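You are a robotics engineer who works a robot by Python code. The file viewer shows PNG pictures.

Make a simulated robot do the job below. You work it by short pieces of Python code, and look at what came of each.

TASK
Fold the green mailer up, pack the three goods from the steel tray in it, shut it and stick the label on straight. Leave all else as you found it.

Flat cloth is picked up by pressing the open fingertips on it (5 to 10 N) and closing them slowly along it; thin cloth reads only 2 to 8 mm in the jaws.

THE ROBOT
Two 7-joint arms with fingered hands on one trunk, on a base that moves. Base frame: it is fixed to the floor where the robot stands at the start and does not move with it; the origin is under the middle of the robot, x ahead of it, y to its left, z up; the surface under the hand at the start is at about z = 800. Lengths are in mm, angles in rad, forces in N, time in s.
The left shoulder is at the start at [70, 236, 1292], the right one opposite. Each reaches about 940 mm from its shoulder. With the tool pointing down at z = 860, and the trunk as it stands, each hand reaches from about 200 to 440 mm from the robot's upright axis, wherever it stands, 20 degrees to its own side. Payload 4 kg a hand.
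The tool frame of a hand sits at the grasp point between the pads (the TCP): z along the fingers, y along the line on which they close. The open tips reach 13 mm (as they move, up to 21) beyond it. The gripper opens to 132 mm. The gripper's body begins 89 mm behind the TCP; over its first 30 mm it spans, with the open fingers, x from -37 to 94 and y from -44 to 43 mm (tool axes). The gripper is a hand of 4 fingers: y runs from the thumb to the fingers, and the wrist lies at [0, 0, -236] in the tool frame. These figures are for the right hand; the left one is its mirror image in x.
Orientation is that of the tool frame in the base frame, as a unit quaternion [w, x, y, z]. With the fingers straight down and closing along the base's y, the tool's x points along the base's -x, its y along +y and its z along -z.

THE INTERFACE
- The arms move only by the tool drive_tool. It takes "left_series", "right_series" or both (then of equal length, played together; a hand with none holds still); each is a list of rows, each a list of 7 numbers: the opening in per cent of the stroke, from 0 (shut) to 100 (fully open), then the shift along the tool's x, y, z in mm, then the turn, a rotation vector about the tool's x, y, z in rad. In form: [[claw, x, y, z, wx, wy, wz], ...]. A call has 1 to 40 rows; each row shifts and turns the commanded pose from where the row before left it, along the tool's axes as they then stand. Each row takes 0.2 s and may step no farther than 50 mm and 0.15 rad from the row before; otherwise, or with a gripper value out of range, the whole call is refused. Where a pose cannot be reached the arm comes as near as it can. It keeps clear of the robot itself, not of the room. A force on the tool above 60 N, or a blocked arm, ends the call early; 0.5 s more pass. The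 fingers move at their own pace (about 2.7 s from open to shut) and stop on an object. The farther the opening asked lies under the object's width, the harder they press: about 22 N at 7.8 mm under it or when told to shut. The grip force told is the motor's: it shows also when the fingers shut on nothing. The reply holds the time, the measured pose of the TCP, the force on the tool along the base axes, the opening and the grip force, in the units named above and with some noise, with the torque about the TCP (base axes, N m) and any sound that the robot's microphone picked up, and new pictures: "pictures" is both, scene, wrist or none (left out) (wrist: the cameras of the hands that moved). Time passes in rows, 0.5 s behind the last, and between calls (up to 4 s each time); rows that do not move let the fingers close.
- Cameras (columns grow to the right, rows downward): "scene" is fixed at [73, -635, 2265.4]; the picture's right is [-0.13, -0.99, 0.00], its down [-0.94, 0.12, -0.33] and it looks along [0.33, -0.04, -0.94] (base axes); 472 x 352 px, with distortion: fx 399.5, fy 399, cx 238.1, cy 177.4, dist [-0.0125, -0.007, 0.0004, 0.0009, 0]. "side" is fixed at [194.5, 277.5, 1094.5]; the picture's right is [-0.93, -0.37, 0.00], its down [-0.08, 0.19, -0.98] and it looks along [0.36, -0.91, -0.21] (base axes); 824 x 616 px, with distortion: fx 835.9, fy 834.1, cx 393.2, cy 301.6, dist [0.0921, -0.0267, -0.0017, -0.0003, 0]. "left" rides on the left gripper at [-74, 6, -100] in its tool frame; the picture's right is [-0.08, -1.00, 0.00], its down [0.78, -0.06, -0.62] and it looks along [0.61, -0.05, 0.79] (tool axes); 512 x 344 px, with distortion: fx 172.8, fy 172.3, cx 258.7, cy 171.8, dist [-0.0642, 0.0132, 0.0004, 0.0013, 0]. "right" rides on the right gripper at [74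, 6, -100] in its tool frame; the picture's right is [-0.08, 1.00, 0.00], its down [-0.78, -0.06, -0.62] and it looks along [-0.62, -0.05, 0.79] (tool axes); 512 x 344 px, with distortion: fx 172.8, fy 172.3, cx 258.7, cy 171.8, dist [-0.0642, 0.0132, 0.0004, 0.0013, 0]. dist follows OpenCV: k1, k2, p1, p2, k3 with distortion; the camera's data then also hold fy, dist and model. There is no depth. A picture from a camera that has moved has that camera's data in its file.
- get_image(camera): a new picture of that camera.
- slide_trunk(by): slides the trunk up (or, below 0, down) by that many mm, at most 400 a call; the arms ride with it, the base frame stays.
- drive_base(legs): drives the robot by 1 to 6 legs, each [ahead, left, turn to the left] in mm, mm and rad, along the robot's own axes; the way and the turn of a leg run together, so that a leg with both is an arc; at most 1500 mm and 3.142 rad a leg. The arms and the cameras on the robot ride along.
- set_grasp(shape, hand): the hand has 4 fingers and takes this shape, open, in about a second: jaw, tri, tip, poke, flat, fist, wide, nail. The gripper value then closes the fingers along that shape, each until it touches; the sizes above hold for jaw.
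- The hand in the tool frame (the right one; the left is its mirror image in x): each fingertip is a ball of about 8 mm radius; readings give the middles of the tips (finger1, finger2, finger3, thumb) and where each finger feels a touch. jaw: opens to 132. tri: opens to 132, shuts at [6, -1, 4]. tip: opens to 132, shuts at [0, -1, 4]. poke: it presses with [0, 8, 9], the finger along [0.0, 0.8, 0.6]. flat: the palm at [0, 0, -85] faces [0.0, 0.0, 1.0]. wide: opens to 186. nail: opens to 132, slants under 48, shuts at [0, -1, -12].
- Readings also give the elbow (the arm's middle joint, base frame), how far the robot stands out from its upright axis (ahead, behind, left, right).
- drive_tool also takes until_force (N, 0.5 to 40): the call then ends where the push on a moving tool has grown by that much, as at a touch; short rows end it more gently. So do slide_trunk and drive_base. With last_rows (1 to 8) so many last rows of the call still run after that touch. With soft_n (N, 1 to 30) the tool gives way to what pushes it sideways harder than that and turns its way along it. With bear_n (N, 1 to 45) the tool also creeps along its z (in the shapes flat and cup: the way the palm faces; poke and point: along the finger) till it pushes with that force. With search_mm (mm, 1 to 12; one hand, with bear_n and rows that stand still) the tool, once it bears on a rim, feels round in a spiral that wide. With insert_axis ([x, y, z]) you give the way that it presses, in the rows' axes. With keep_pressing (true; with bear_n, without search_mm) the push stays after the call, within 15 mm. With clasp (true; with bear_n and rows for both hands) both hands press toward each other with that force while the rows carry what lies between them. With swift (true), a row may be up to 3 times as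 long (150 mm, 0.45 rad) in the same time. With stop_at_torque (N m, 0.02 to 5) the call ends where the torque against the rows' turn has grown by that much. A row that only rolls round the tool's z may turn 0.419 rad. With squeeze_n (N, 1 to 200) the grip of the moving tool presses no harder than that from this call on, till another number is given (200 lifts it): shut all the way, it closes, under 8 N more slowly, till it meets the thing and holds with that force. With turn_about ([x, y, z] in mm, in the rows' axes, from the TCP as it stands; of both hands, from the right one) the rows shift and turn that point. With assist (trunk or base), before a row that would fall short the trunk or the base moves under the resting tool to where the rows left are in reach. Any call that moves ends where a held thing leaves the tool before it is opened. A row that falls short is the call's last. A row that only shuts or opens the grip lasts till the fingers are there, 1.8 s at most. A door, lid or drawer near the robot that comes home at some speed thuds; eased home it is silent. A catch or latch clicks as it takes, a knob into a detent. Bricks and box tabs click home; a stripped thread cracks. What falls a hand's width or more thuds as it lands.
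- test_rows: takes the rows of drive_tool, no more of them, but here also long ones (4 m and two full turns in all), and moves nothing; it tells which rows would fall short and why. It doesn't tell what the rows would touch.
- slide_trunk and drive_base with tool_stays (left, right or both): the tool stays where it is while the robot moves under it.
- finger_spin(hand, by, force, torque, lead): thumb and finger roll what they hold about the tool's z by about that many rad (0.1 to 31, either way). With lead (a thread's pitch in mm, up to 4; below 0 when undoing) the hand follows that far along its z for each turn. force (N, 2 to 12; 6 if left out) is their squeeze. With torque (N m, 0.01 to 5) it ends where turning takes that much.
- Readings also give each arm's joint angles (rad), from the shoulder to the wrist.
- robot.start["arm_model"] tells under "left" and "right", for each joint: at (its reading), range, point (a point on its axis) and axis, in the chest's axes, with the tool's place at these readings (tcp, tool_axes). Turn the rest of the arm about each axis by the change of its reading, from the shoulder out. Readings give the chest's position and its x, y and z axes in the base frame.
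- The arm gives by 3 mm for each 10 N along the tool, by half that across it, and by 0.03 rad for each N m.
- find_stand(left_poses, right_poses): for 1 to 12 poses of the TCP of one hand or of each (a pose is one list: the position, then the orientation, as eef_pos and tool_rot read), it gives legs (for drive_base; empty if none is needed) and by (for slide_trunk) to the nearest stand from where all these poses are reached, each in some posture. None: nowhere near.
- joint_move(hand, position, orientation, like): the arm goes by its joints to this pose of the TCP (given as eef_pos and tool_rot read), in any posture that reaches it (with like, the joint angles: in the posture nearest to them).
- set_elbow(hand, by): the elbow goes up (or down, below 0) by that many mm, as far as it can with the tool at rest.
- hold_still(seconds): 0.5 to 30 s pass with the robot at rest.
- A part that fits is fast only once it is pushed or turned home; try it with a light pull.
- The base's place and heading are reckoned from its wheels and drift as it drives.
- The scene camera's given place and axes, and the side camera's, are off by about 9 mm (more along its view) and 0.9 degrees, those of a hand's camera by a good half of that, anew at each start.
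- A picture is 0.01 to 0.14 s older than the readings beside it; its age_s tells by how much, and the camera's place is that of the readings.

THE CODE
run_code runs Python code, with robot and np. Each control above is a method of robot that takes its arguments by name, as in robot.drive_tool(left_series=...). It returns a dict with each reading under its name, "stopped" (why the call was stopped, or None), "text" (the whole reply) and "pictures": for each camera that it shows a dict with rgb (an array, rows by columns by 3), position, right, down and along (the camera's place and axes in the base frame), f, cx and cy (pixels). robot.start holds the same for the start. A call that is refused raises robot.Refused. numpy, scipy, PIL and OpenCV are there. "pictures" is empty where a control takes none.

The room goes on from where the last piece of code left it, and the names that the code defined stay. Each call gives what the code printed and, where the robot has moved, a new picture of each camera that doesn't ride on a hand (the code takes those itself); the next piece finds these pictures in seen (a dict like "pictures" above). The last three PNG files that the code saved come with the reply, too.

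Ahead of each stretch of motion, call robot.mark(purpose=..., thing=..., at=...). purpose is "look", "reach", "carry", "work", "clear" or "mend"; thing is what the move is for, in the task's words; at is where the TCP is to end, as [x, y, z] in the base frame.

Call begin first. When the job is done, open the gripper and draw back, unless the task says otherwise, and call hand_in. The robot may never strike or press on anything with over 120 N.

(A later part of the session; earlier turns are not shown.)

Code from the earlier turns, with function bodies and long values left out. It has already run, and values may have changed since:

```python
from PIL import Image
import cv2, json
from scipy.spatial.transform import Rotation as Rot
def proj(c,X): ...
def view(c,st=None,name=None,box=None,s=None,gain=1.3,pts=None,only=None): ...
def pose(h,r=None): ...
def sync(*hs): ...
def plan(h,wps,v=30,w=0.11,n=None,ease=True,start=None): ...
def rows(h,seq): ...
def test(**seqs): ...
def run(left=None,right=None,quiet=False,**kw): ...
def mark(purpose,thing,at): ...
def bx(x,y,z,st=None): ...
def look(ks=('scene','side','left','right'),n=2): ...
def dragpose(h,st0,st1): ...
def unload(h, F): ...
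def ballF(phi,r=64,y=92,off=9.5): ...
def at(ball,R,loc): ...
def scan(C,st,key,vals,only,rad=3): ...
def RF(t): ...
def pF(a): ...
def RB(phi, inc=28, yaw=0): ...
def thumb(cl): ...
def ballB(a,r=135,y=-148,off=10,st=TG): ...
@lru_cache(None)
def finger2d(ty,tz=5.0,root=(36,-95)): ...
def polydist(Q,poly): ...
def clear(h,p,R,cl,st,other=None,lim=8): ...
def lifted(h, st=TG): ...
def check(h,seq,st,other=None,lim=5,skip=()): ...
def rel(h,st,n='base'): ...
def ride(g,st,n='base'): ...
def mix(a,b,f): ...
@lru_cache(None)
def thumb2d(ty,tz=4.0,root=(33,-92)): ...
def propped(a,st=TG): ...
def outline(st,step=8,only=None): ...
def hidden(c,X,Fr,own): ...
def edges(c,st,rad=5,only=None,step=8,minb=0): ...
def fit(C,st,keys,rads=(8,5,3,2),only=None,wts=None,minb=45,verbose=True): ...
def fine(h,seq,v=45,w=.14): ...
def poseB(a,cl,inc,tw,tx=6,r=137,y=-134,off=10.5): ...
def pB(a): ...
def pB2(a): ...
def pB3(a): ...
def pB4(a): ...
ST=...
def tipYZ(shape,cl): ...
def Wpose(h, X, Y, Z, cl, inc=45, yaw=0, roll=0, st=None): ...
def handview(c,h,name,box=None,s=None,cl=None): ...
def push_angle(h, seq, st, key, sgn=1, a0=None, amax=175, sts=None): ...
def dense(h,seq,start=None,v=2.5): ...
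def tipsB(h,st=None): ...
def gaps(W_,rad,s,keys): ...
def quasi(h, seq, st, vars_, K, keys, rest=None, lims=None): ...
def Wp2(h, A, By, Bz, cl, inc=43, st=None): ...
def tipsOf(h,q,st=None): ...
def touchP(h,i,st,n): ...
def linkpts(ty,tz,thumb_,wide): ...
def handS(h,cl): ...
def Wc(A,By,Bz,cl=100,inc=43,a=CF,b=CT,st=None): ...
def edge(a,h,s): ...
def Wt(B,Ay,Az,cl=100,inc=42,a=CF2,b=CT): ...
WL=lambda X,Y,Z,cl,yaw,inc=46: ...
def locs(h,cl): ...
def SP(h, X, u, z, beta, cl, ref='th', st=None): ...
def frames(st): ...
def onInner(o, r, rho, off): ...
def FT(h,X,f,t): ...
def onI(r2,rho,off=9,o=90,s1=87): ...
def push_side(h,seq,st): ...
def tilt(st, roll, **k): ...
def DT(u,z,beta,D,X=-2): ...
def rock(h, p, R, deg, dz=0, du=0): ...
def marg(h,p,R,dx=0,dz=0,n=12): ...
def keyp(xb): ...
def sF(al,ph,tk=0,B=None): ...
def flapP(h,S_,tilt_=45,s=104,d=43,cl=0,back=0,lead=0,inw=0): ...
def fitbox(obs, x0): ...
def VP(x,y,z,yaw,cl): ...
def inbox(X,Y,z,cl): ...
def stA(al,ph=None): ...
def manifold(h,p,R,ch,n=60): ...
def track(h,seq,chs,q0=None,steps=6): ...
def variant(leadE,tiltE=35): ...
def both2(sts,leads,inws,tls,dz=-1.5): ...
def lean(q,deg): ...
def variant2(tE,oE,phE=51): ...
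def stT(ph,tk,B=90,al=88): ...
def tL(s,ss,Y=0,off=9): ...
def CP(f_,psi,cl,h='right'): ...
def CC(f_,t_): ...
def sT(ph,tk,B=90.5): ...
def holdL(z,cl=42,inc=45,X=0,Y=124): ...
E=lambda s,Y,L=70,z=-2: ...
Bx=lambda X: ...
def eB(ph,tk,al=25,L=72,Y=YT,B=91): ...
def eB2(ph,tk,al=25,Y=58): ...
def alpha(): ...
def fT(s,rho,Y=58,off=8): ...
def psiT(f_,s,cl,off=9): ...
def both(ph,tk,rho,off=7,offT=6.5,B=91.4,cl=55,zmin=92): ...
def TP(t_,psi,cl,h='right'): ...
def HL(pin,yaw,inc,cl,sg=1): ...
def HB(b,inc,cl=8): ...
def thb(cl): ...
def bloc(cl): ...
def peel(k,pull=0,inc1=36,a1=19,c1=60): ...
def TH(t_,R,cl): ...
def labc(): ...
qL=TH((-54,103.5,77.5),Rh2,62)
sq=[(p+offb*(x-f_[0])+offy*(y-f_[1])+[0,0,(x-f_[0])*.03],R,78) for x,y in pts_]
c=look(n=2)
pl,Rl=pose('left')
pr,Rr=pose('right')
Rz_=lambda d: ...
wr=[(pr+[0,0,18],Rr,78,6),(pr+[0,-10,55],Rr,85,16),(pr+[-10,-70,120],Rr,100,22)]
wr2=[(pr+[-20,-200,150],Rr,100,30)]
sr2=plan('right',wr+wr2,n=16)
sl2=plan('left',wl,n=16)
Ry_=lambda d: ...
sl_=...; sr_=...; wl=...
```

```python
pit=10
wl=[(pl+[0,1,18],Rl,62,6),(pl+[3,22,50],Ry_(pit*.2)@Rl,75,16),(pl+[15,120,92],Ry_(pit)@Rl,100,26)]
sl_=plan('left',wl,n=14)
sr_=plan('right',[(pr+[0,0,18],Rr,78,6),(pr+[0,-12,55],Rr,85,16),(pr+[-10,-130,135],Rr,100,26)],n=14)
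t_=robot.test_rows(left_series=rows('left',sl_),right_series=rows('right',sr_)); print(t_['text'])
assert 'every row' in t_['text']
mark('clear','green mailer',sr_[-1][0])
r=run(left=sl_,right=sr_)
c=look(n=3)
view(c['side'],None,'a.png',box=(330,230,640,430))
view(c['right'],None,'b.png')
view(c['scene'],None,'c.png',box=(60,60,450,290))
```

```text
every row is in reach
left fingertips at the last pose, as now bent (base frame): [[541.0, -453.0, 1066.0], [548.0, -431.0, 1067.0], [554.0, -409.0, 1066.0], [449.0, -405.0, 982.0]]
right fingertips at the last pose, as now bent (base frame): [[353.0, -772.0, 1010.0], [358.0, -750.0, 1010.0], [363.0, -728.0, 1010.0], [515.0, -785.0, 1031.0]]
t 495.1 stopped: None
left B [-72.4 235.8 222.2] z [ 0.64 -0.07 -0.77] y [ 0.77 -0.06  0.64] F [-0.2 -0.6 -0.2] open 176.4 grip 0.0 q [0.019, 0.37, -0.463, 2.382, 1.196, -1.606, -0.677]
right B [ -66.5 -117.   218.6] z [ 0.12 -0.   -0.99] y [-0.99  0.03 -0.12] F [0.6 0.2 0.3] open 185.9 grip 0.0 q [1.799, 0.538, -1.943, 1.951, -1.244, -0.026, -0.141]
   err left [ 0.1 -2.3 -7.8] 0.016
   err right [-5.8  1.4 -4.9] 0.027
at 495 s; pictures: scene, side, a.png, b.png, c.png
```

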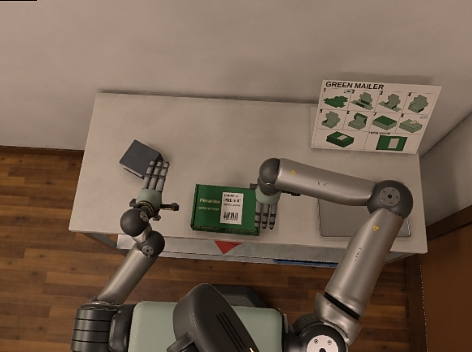

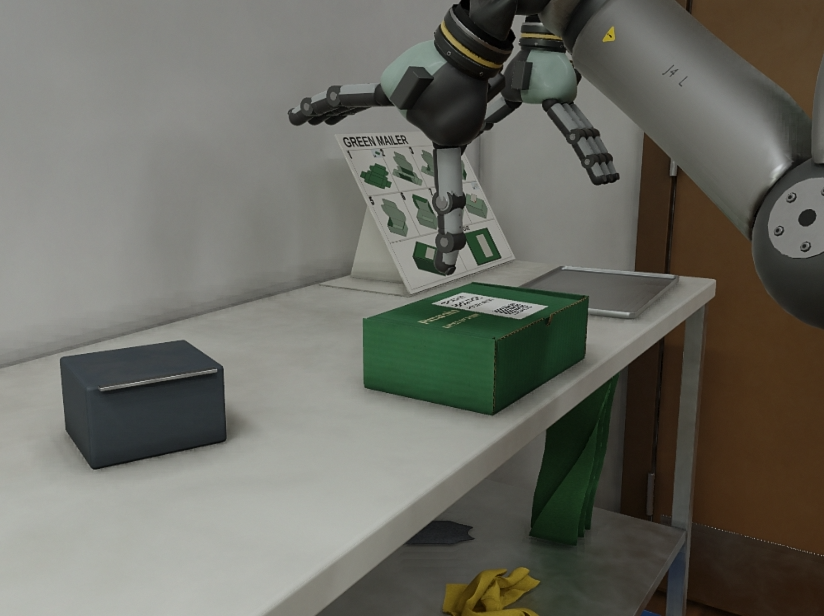

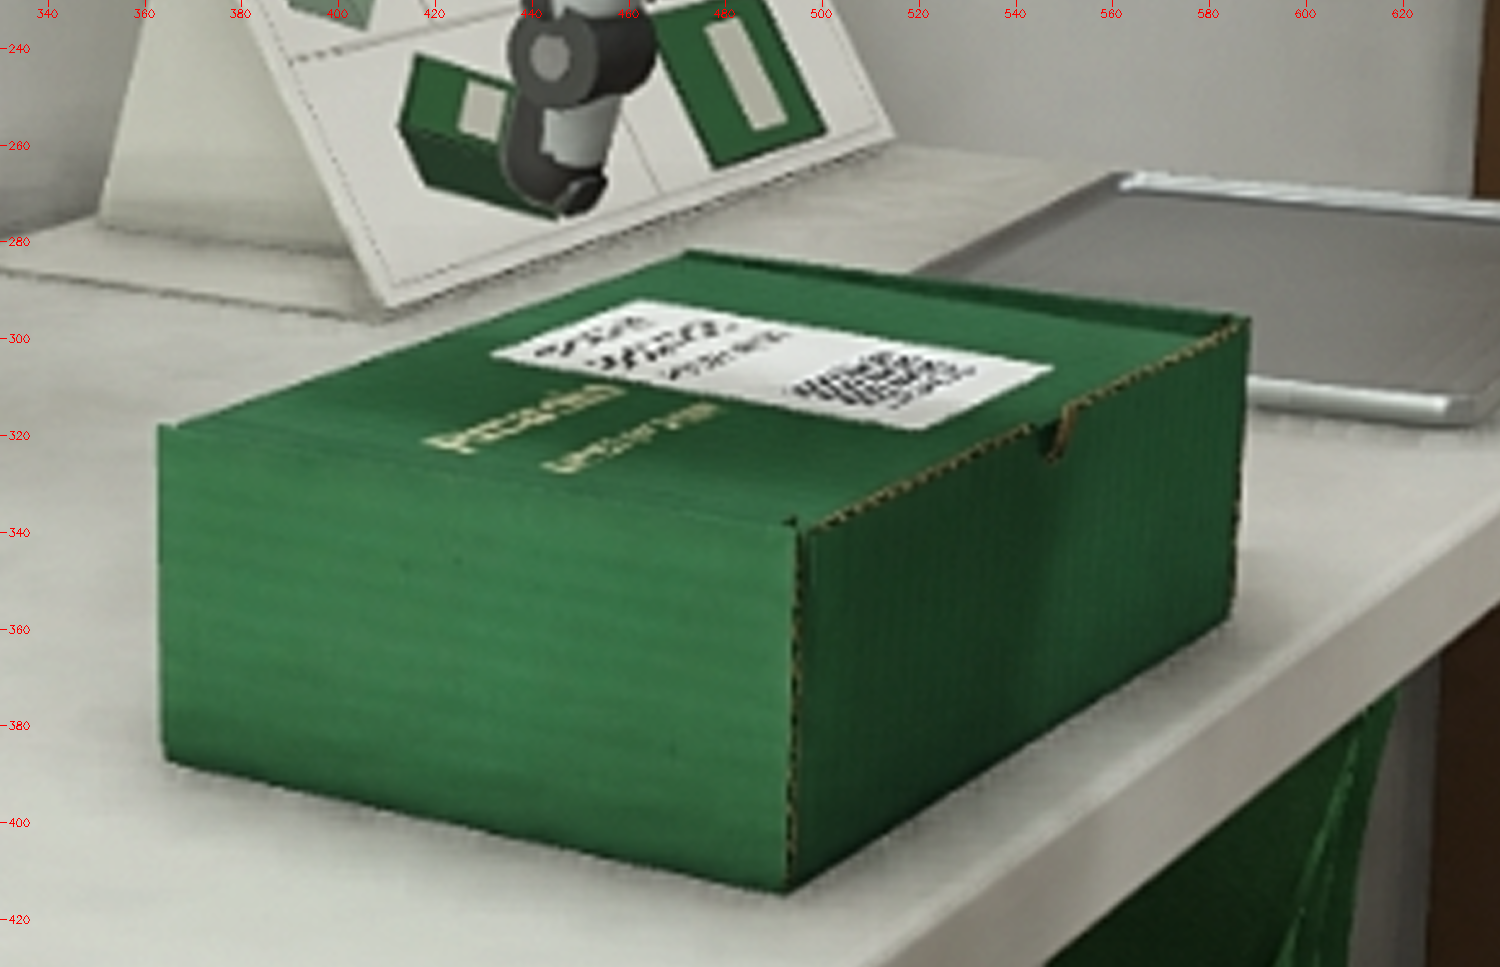

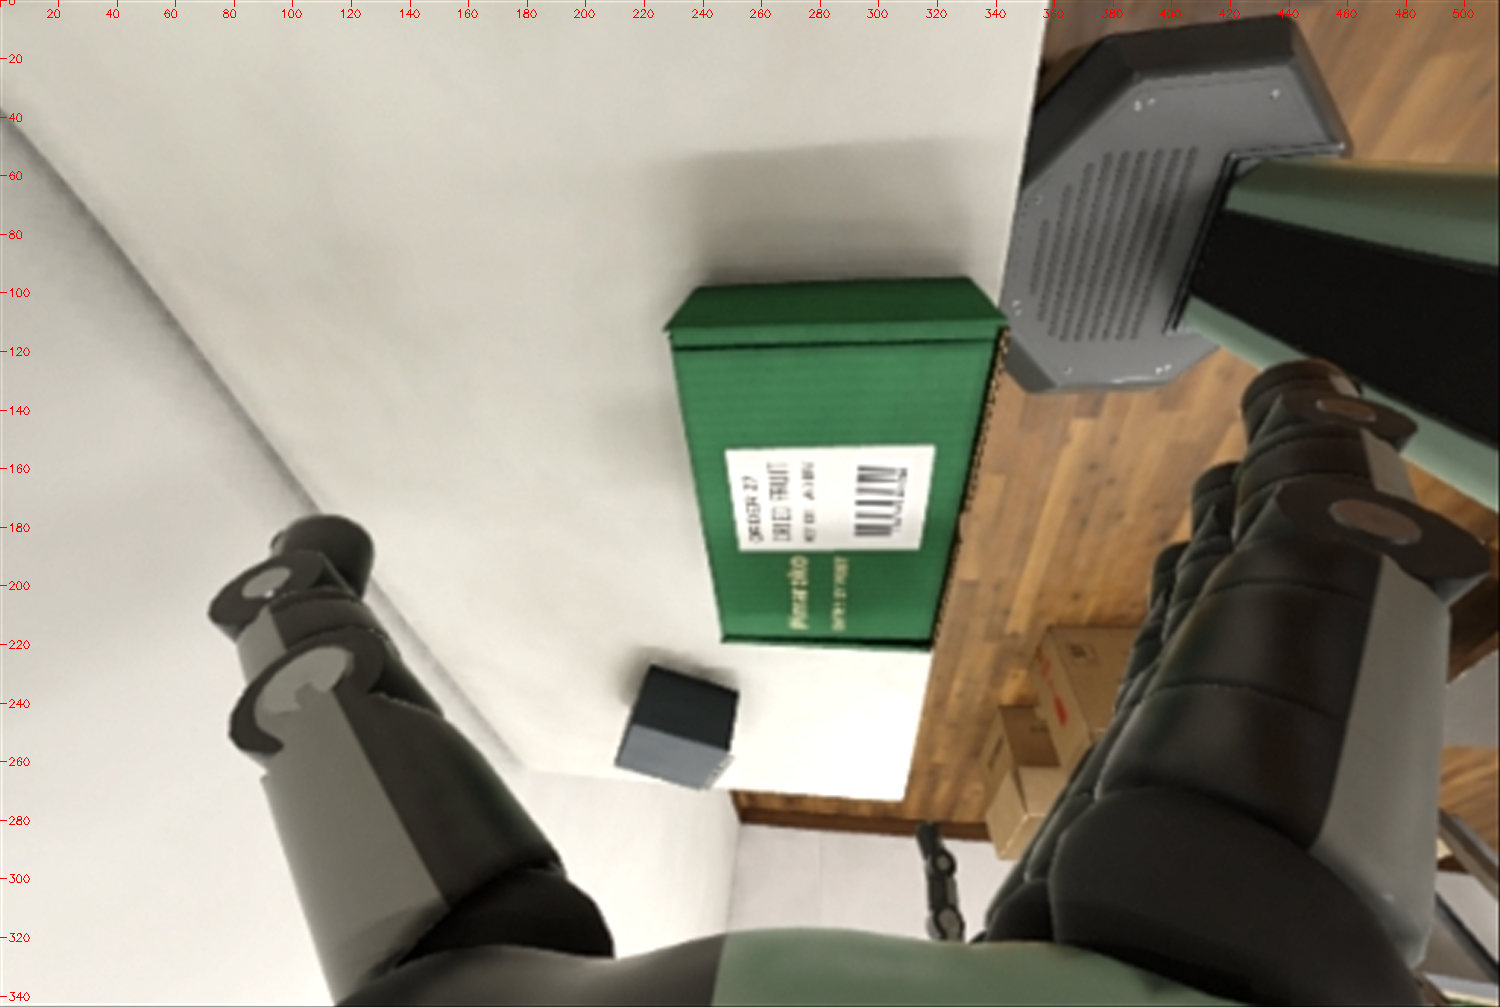

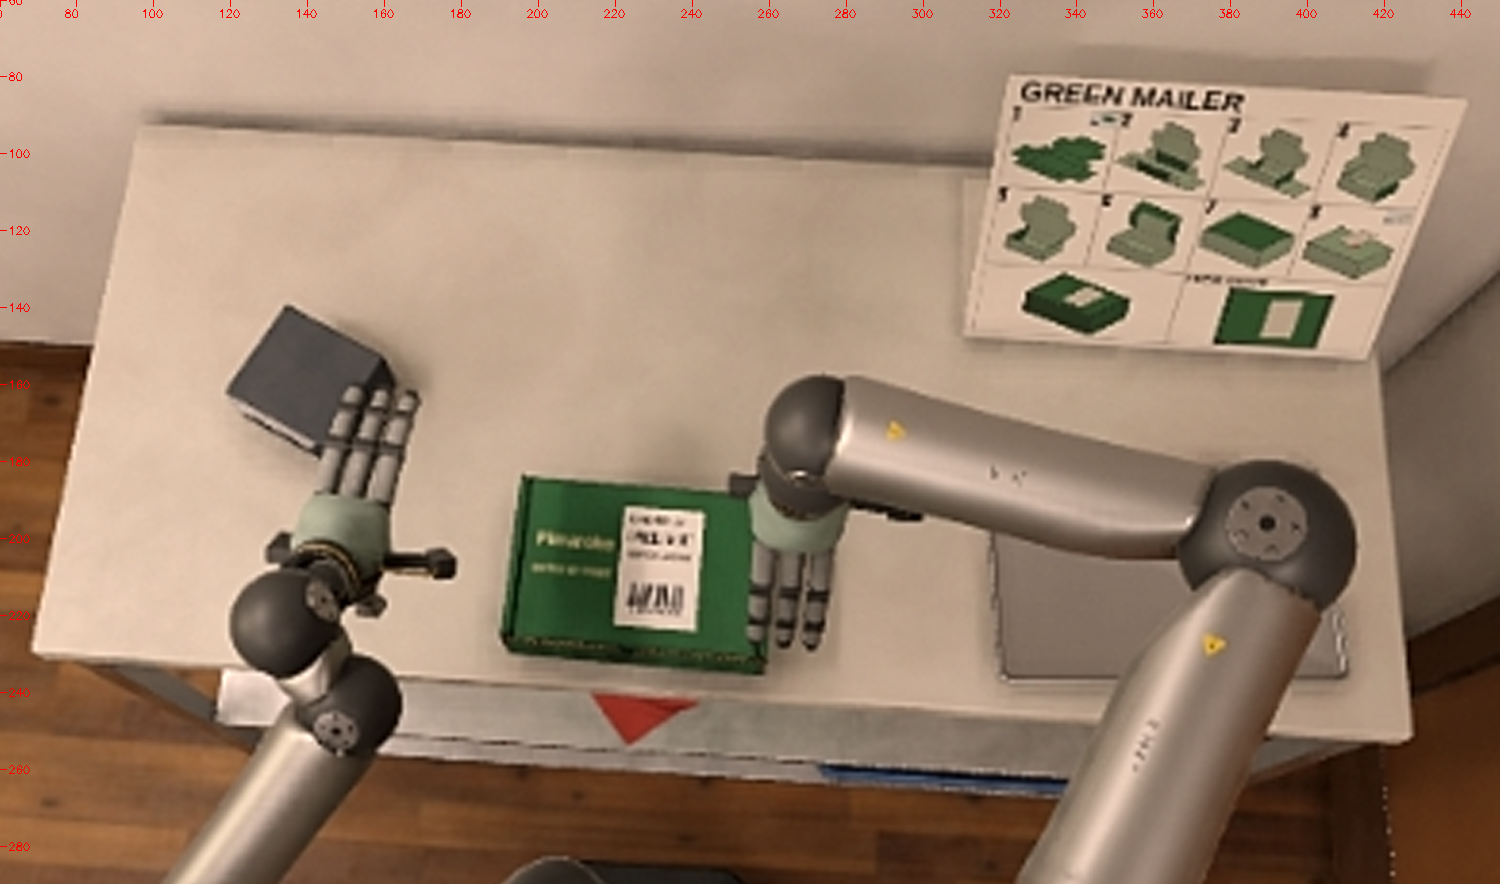

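```python
a0=c['side']['rgb'].astype(float)
r=robot.hold_still(seconds=4); print([l for l in r['text'].split('\n') if 'sound' in l or 'opening' in l or 'touch' in l])
c=look(n=4)
d=np.abs(c['side']['rgb'].astype(float)-a0)[270:420,350:600].mean(2); print('change at box',d.mean().round(2),d.max().round(1))
# rectified view of the lid from the right hand's and the scene camera
def rect(cam,z,s=5):
    xs=np.arange(110,-110,-1/s); ys=np.arange(150,-150,-1/s)
    Y,X=np.meshgrid(ys,xs); o=bx(0,0,z); ex=bx(1,0,z)-o; ey=bx(0,1,z)-o
    P=o+X.reshape(-1,1)*ex+Y.reshape(-1,1)*ey
    uv=proj(cam,P).reshape(X.shape+(2,)).astype(np.float32)
    return cv2.remap(np.ascontiguousarray(cam['rgb']).astype(np.uint8),uv[...,0],uv[...,1],cv2.INTER_CUBIC)
im=rect(c['right'],75.5); Image.fromarray(im).save('a.png')
g=im.astype(float); wm=(g.min(2)>150).astype(np.uint8); gm=((g[...,1]-g[...,0])>20).astype(np.uint8)
def edge_v(mask,r0,r1,c0,c1,first):
    pts=[]
    for rr in range(r0,r1,4):
        idx=np.nonzero(mask[rr,c0:c1])[0]
        if len(idx): pts.append((rr,c0+(idx[0] if first else idx[-1])))
    pts=np.array(pts); k=np.polyfit(pts[:,0],pts[:,1],1); return round(np.degrees(np.arctan(k[0])),2),round(np.polyval(k,(r0+r1)/2)/5,1)
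print('label left/right edge',edge_v(wm,300,800,560,760,True),edge_v(wm,300,800,950,1150,False))
print('label far/near edge',edge_v(wm.T,680,1000,200,350,True),edge_v(wm.T,680,1000,780,900,False))
print('box far edge',edge_v(gm.T,300,1200,60,260,True))
s0=robot.start['pictures']['scene']['rgb']; s1=c['scene']['rgb']
both=np.vstack([cv2.resize(np.ascontiguousarray(x[60:270,50:450]).astype(np.uint8),None,fx=2.6,fy=2.6,interpolation=cv2.INTER_CUBIC) for x in (s0,s1)])
Image.fromarray(both).save('b.png')
t0=robot.start['pictures']['side']['rgb']
Image.fromarray(np.hstack([t0,np.clip(c['side']['rgb'],0,255).astype(np.uint8)])).save('c.png')
```

```text
['left_opening: 185.5', 'right_opening: 185.9']
change at box 0.8 131.7
label left/right edge (np.float64(4.15), np.float64(134.3)) (np.float64(1.72), np.float64(207.2))
label far/near edge (np.float64(-1.44), np.float64(54.9)) (np.float64(0.78), np.float64(168.0))
box far edge (np.float64(-0.34), np.float64(33.2))
at 499 s; pictures: scene, side, a.png, b.png, c.png
```

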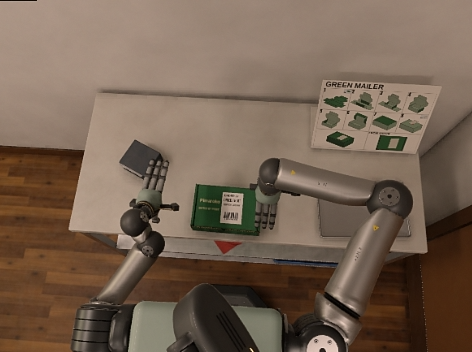

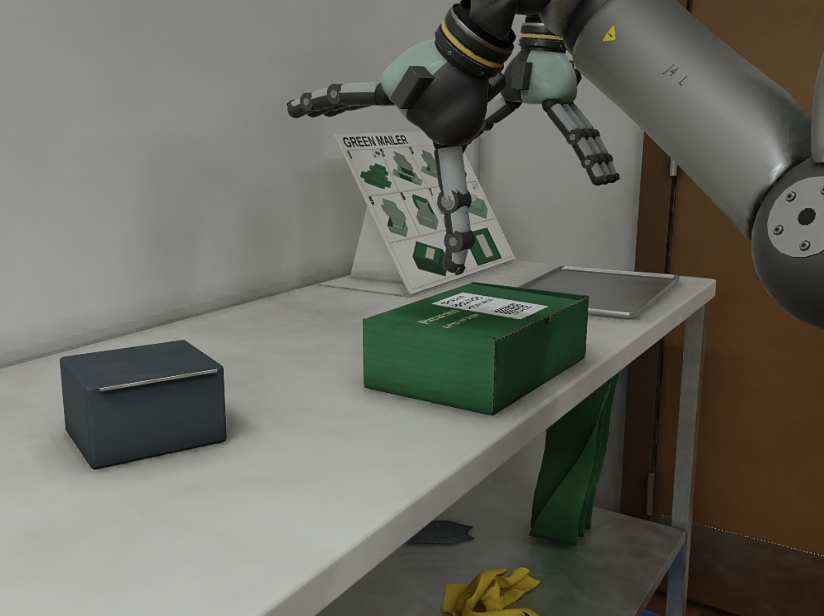

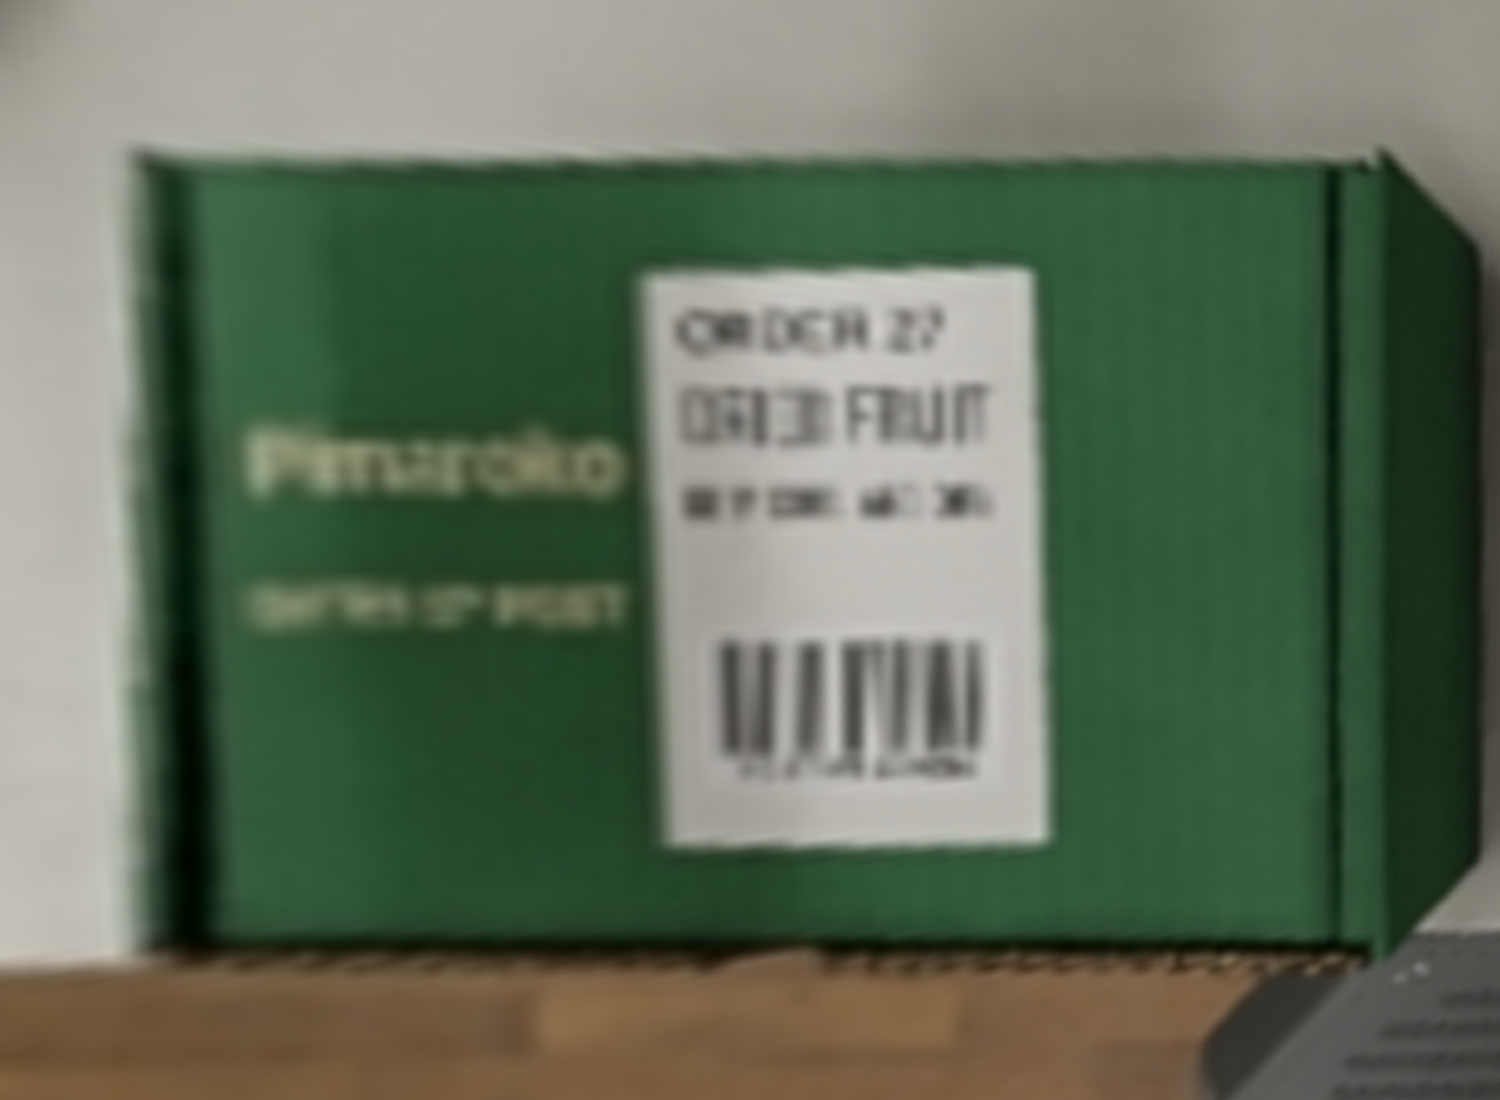

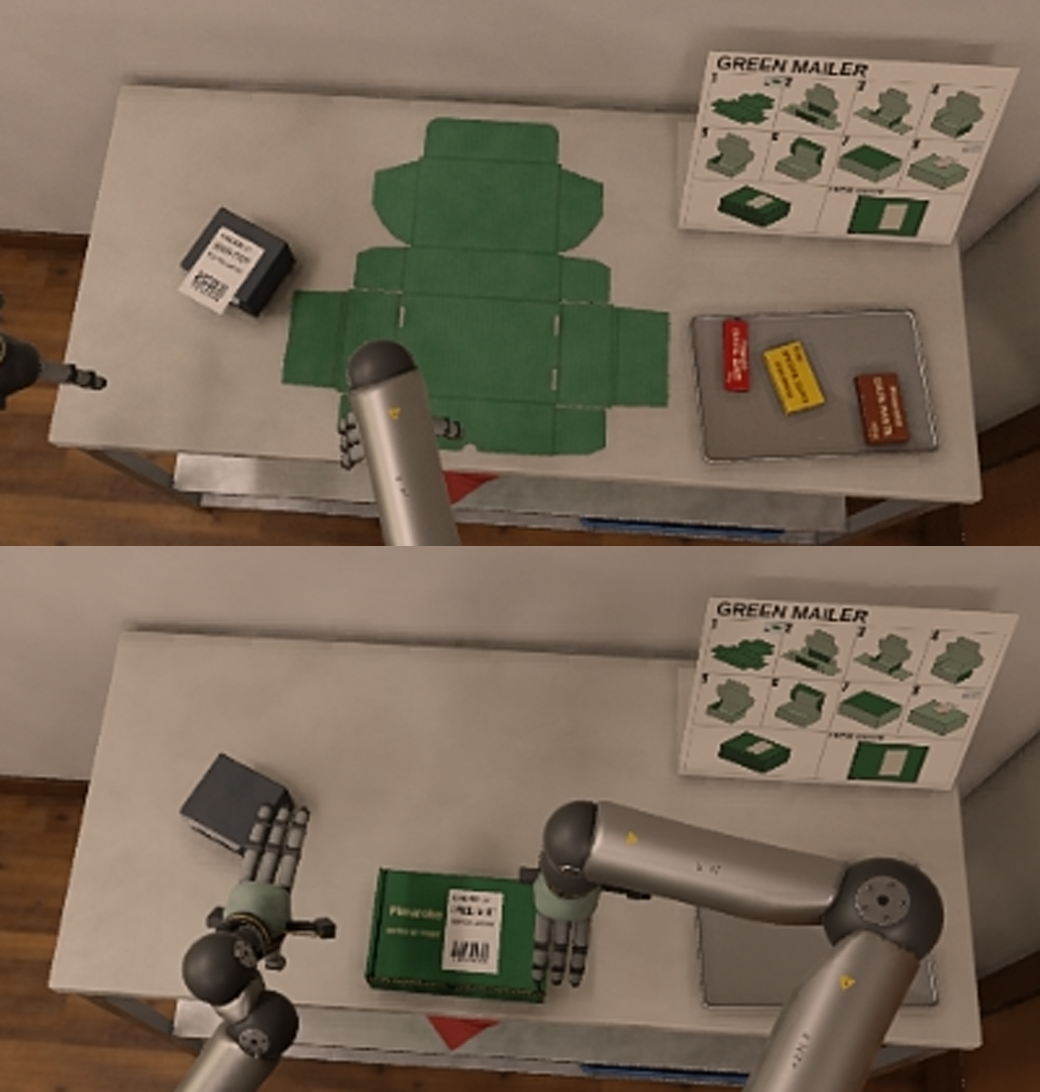

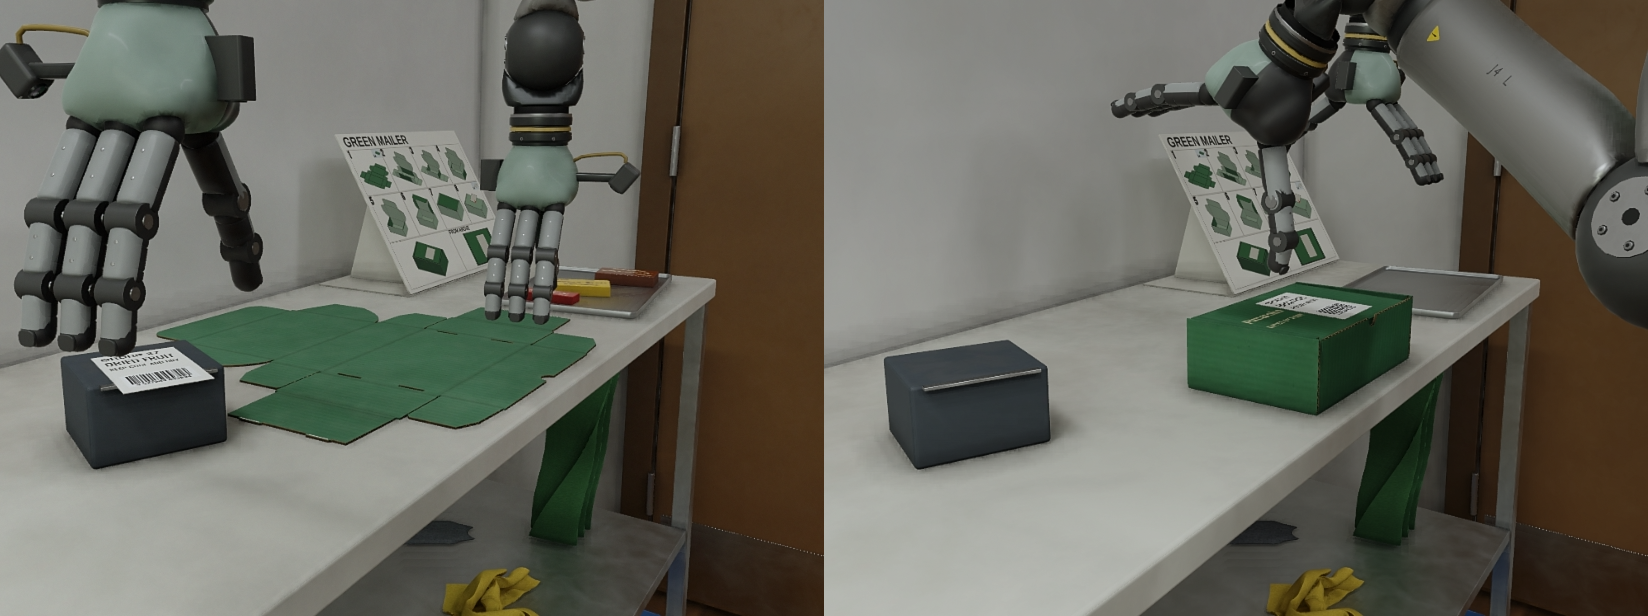

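```python
def rect2(cam,zf,zn,s=5):
    xs=np.arange(110,-110,-1/s); ys=np.arange(150,-150,-1/s)
    Y,X=np.meshgrid(ys,xs); o=bx(0,0,0); ex=bx(1,0,0)-o; ey=bx(0,1,0)-o
    Z=(zf+zn)/2+(zf-zn)/160*X
    P=o+X.reshape(-1,1)*ex+Y.reshape(-1,1)*ey+Z.reshape(-1,1)*np.array([0,0,1.])
    uv=proj(cam,P).reshape(X.shape+(2,)).astype(np.float32)
    return cv2.remap(np.ascontiguousarray(cam['rgb']).astype(np.float32),uv[...,0],uv[...,1],cv2.INTER_CUBIC)
def edge_s(ch,r0,r1,c0,c1,sign):
    pts=[]
    for rr in range(r0,r1,3):
        p=cv2.GaussianBlur(ch[rr:rr+1,c0:c1],(0,0),3).ravel(); d=sign*np.gradient(p); i=d.argmax(); w=np.clip(d-d[i]*.5,0,None); w[np.abs(np.arange(len(d))-i)>25]=0
        pts.append((rr,c0+(w*np.arange(len(d))).sum()/w.sum()))
    pts=np.array(pts); k=np.polyfit(pts[:,0],pts[:,1],1); return round(float(np.degrees(np.arctan(k[0]))),2),round(float(np.polyval(k,(r0+r1)/2)/5),1)
ims=[]
for k in ('right','scene','side'):
    im=rect2(c[k],77,73); ch=np.ascontiguousarray(im[...,2]); cT=np.ascontiguousarray(ch.T); ims.append(cv2.resize(np.clip(im*1.2,0,255).astype(np.uint8),None,fx=.5,fy=.5))
    print(k,'label L',edge_s(ch,310,800,590,690,1),'R',edge_s(ch,310,800,1005,1100,-1),'far',edge_s(cT,690,1000,220,300,1),'near',edge_s(cT,700,1000,810,900,-1),'| box far',edge_s(cT,300,1200,110,210,-1))
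Image.fromarray(np.vstack([np.hstack(ims[:2]),np.hstack([ims[2],ims[2]*0])])).save('a.png')
```

```text
right label L (1.29, 130.4) R (0.86, 207.9) far (-0.81, 54.3) near (-0.42, 169.6) | box far (-0.1, 32.4)
scene label L (0.31, 130.0) R (0.78, 206.5) far (-0.52, 53.5) near (-0.21, 168.3) | box far (-0.69, 31.6)
side label L (0.23, 132.0) R (-0.25, 210.0) far (-1.06, 51.8) near (-0.75, 167.4) | box far (-0.11, 32.4)
at 499 s; pictures: a.png
```

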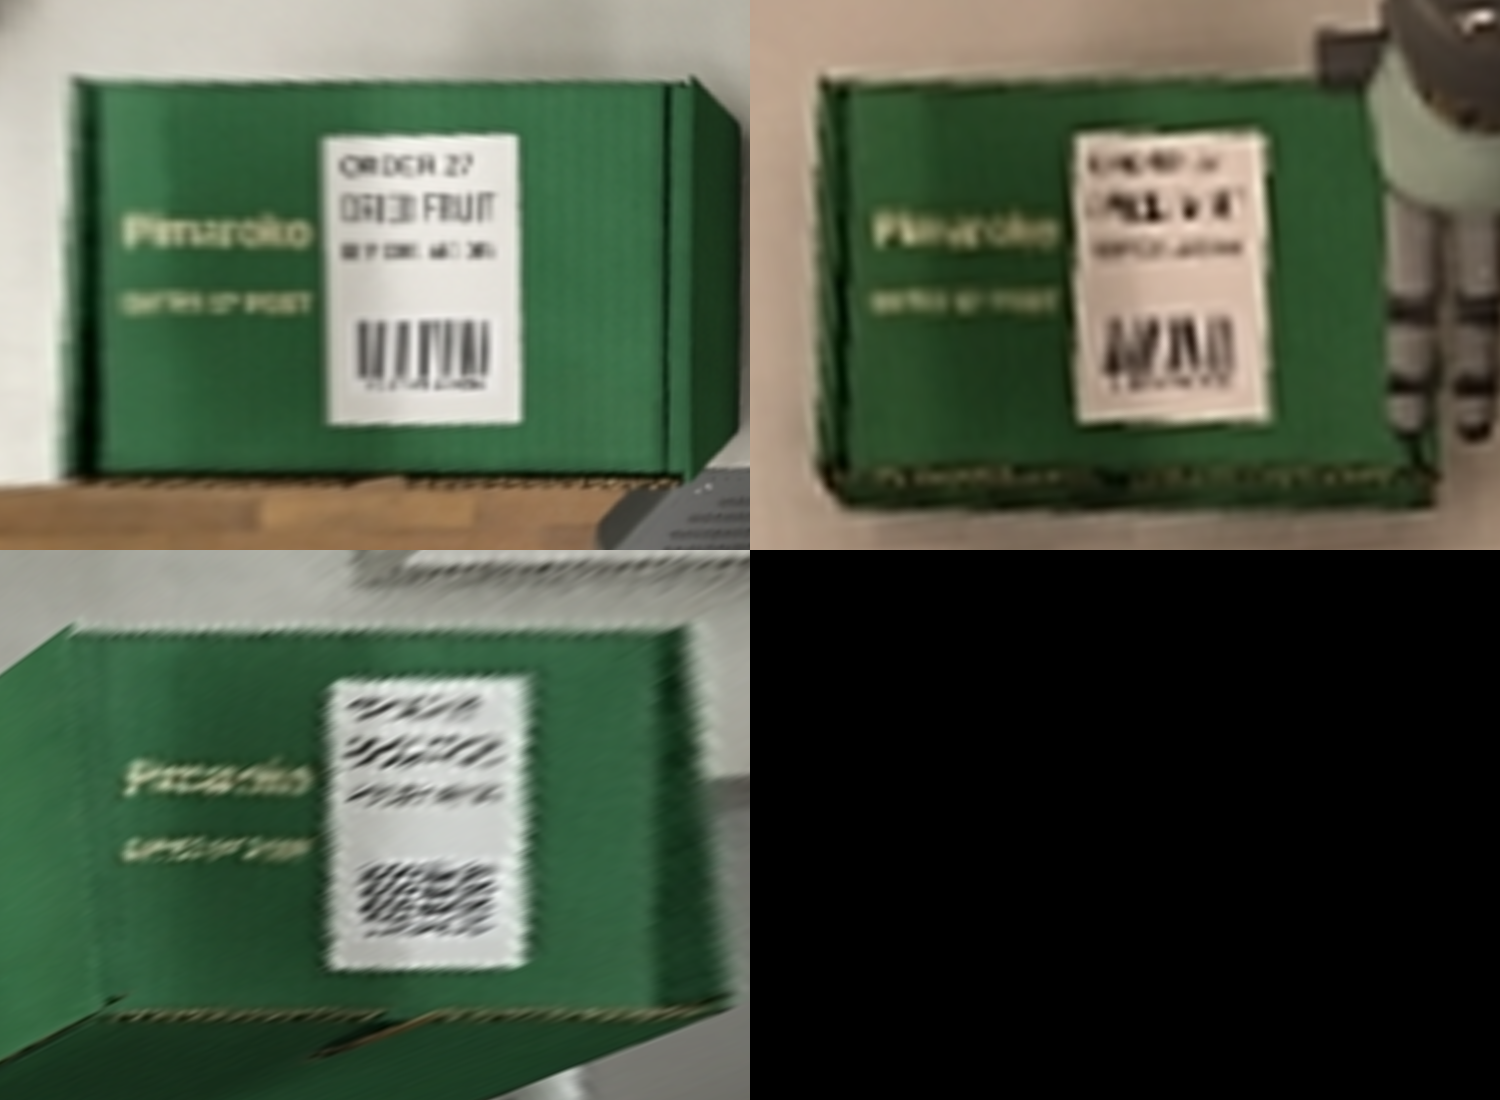

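Request:
hand_in()

```text
Handed in.
```

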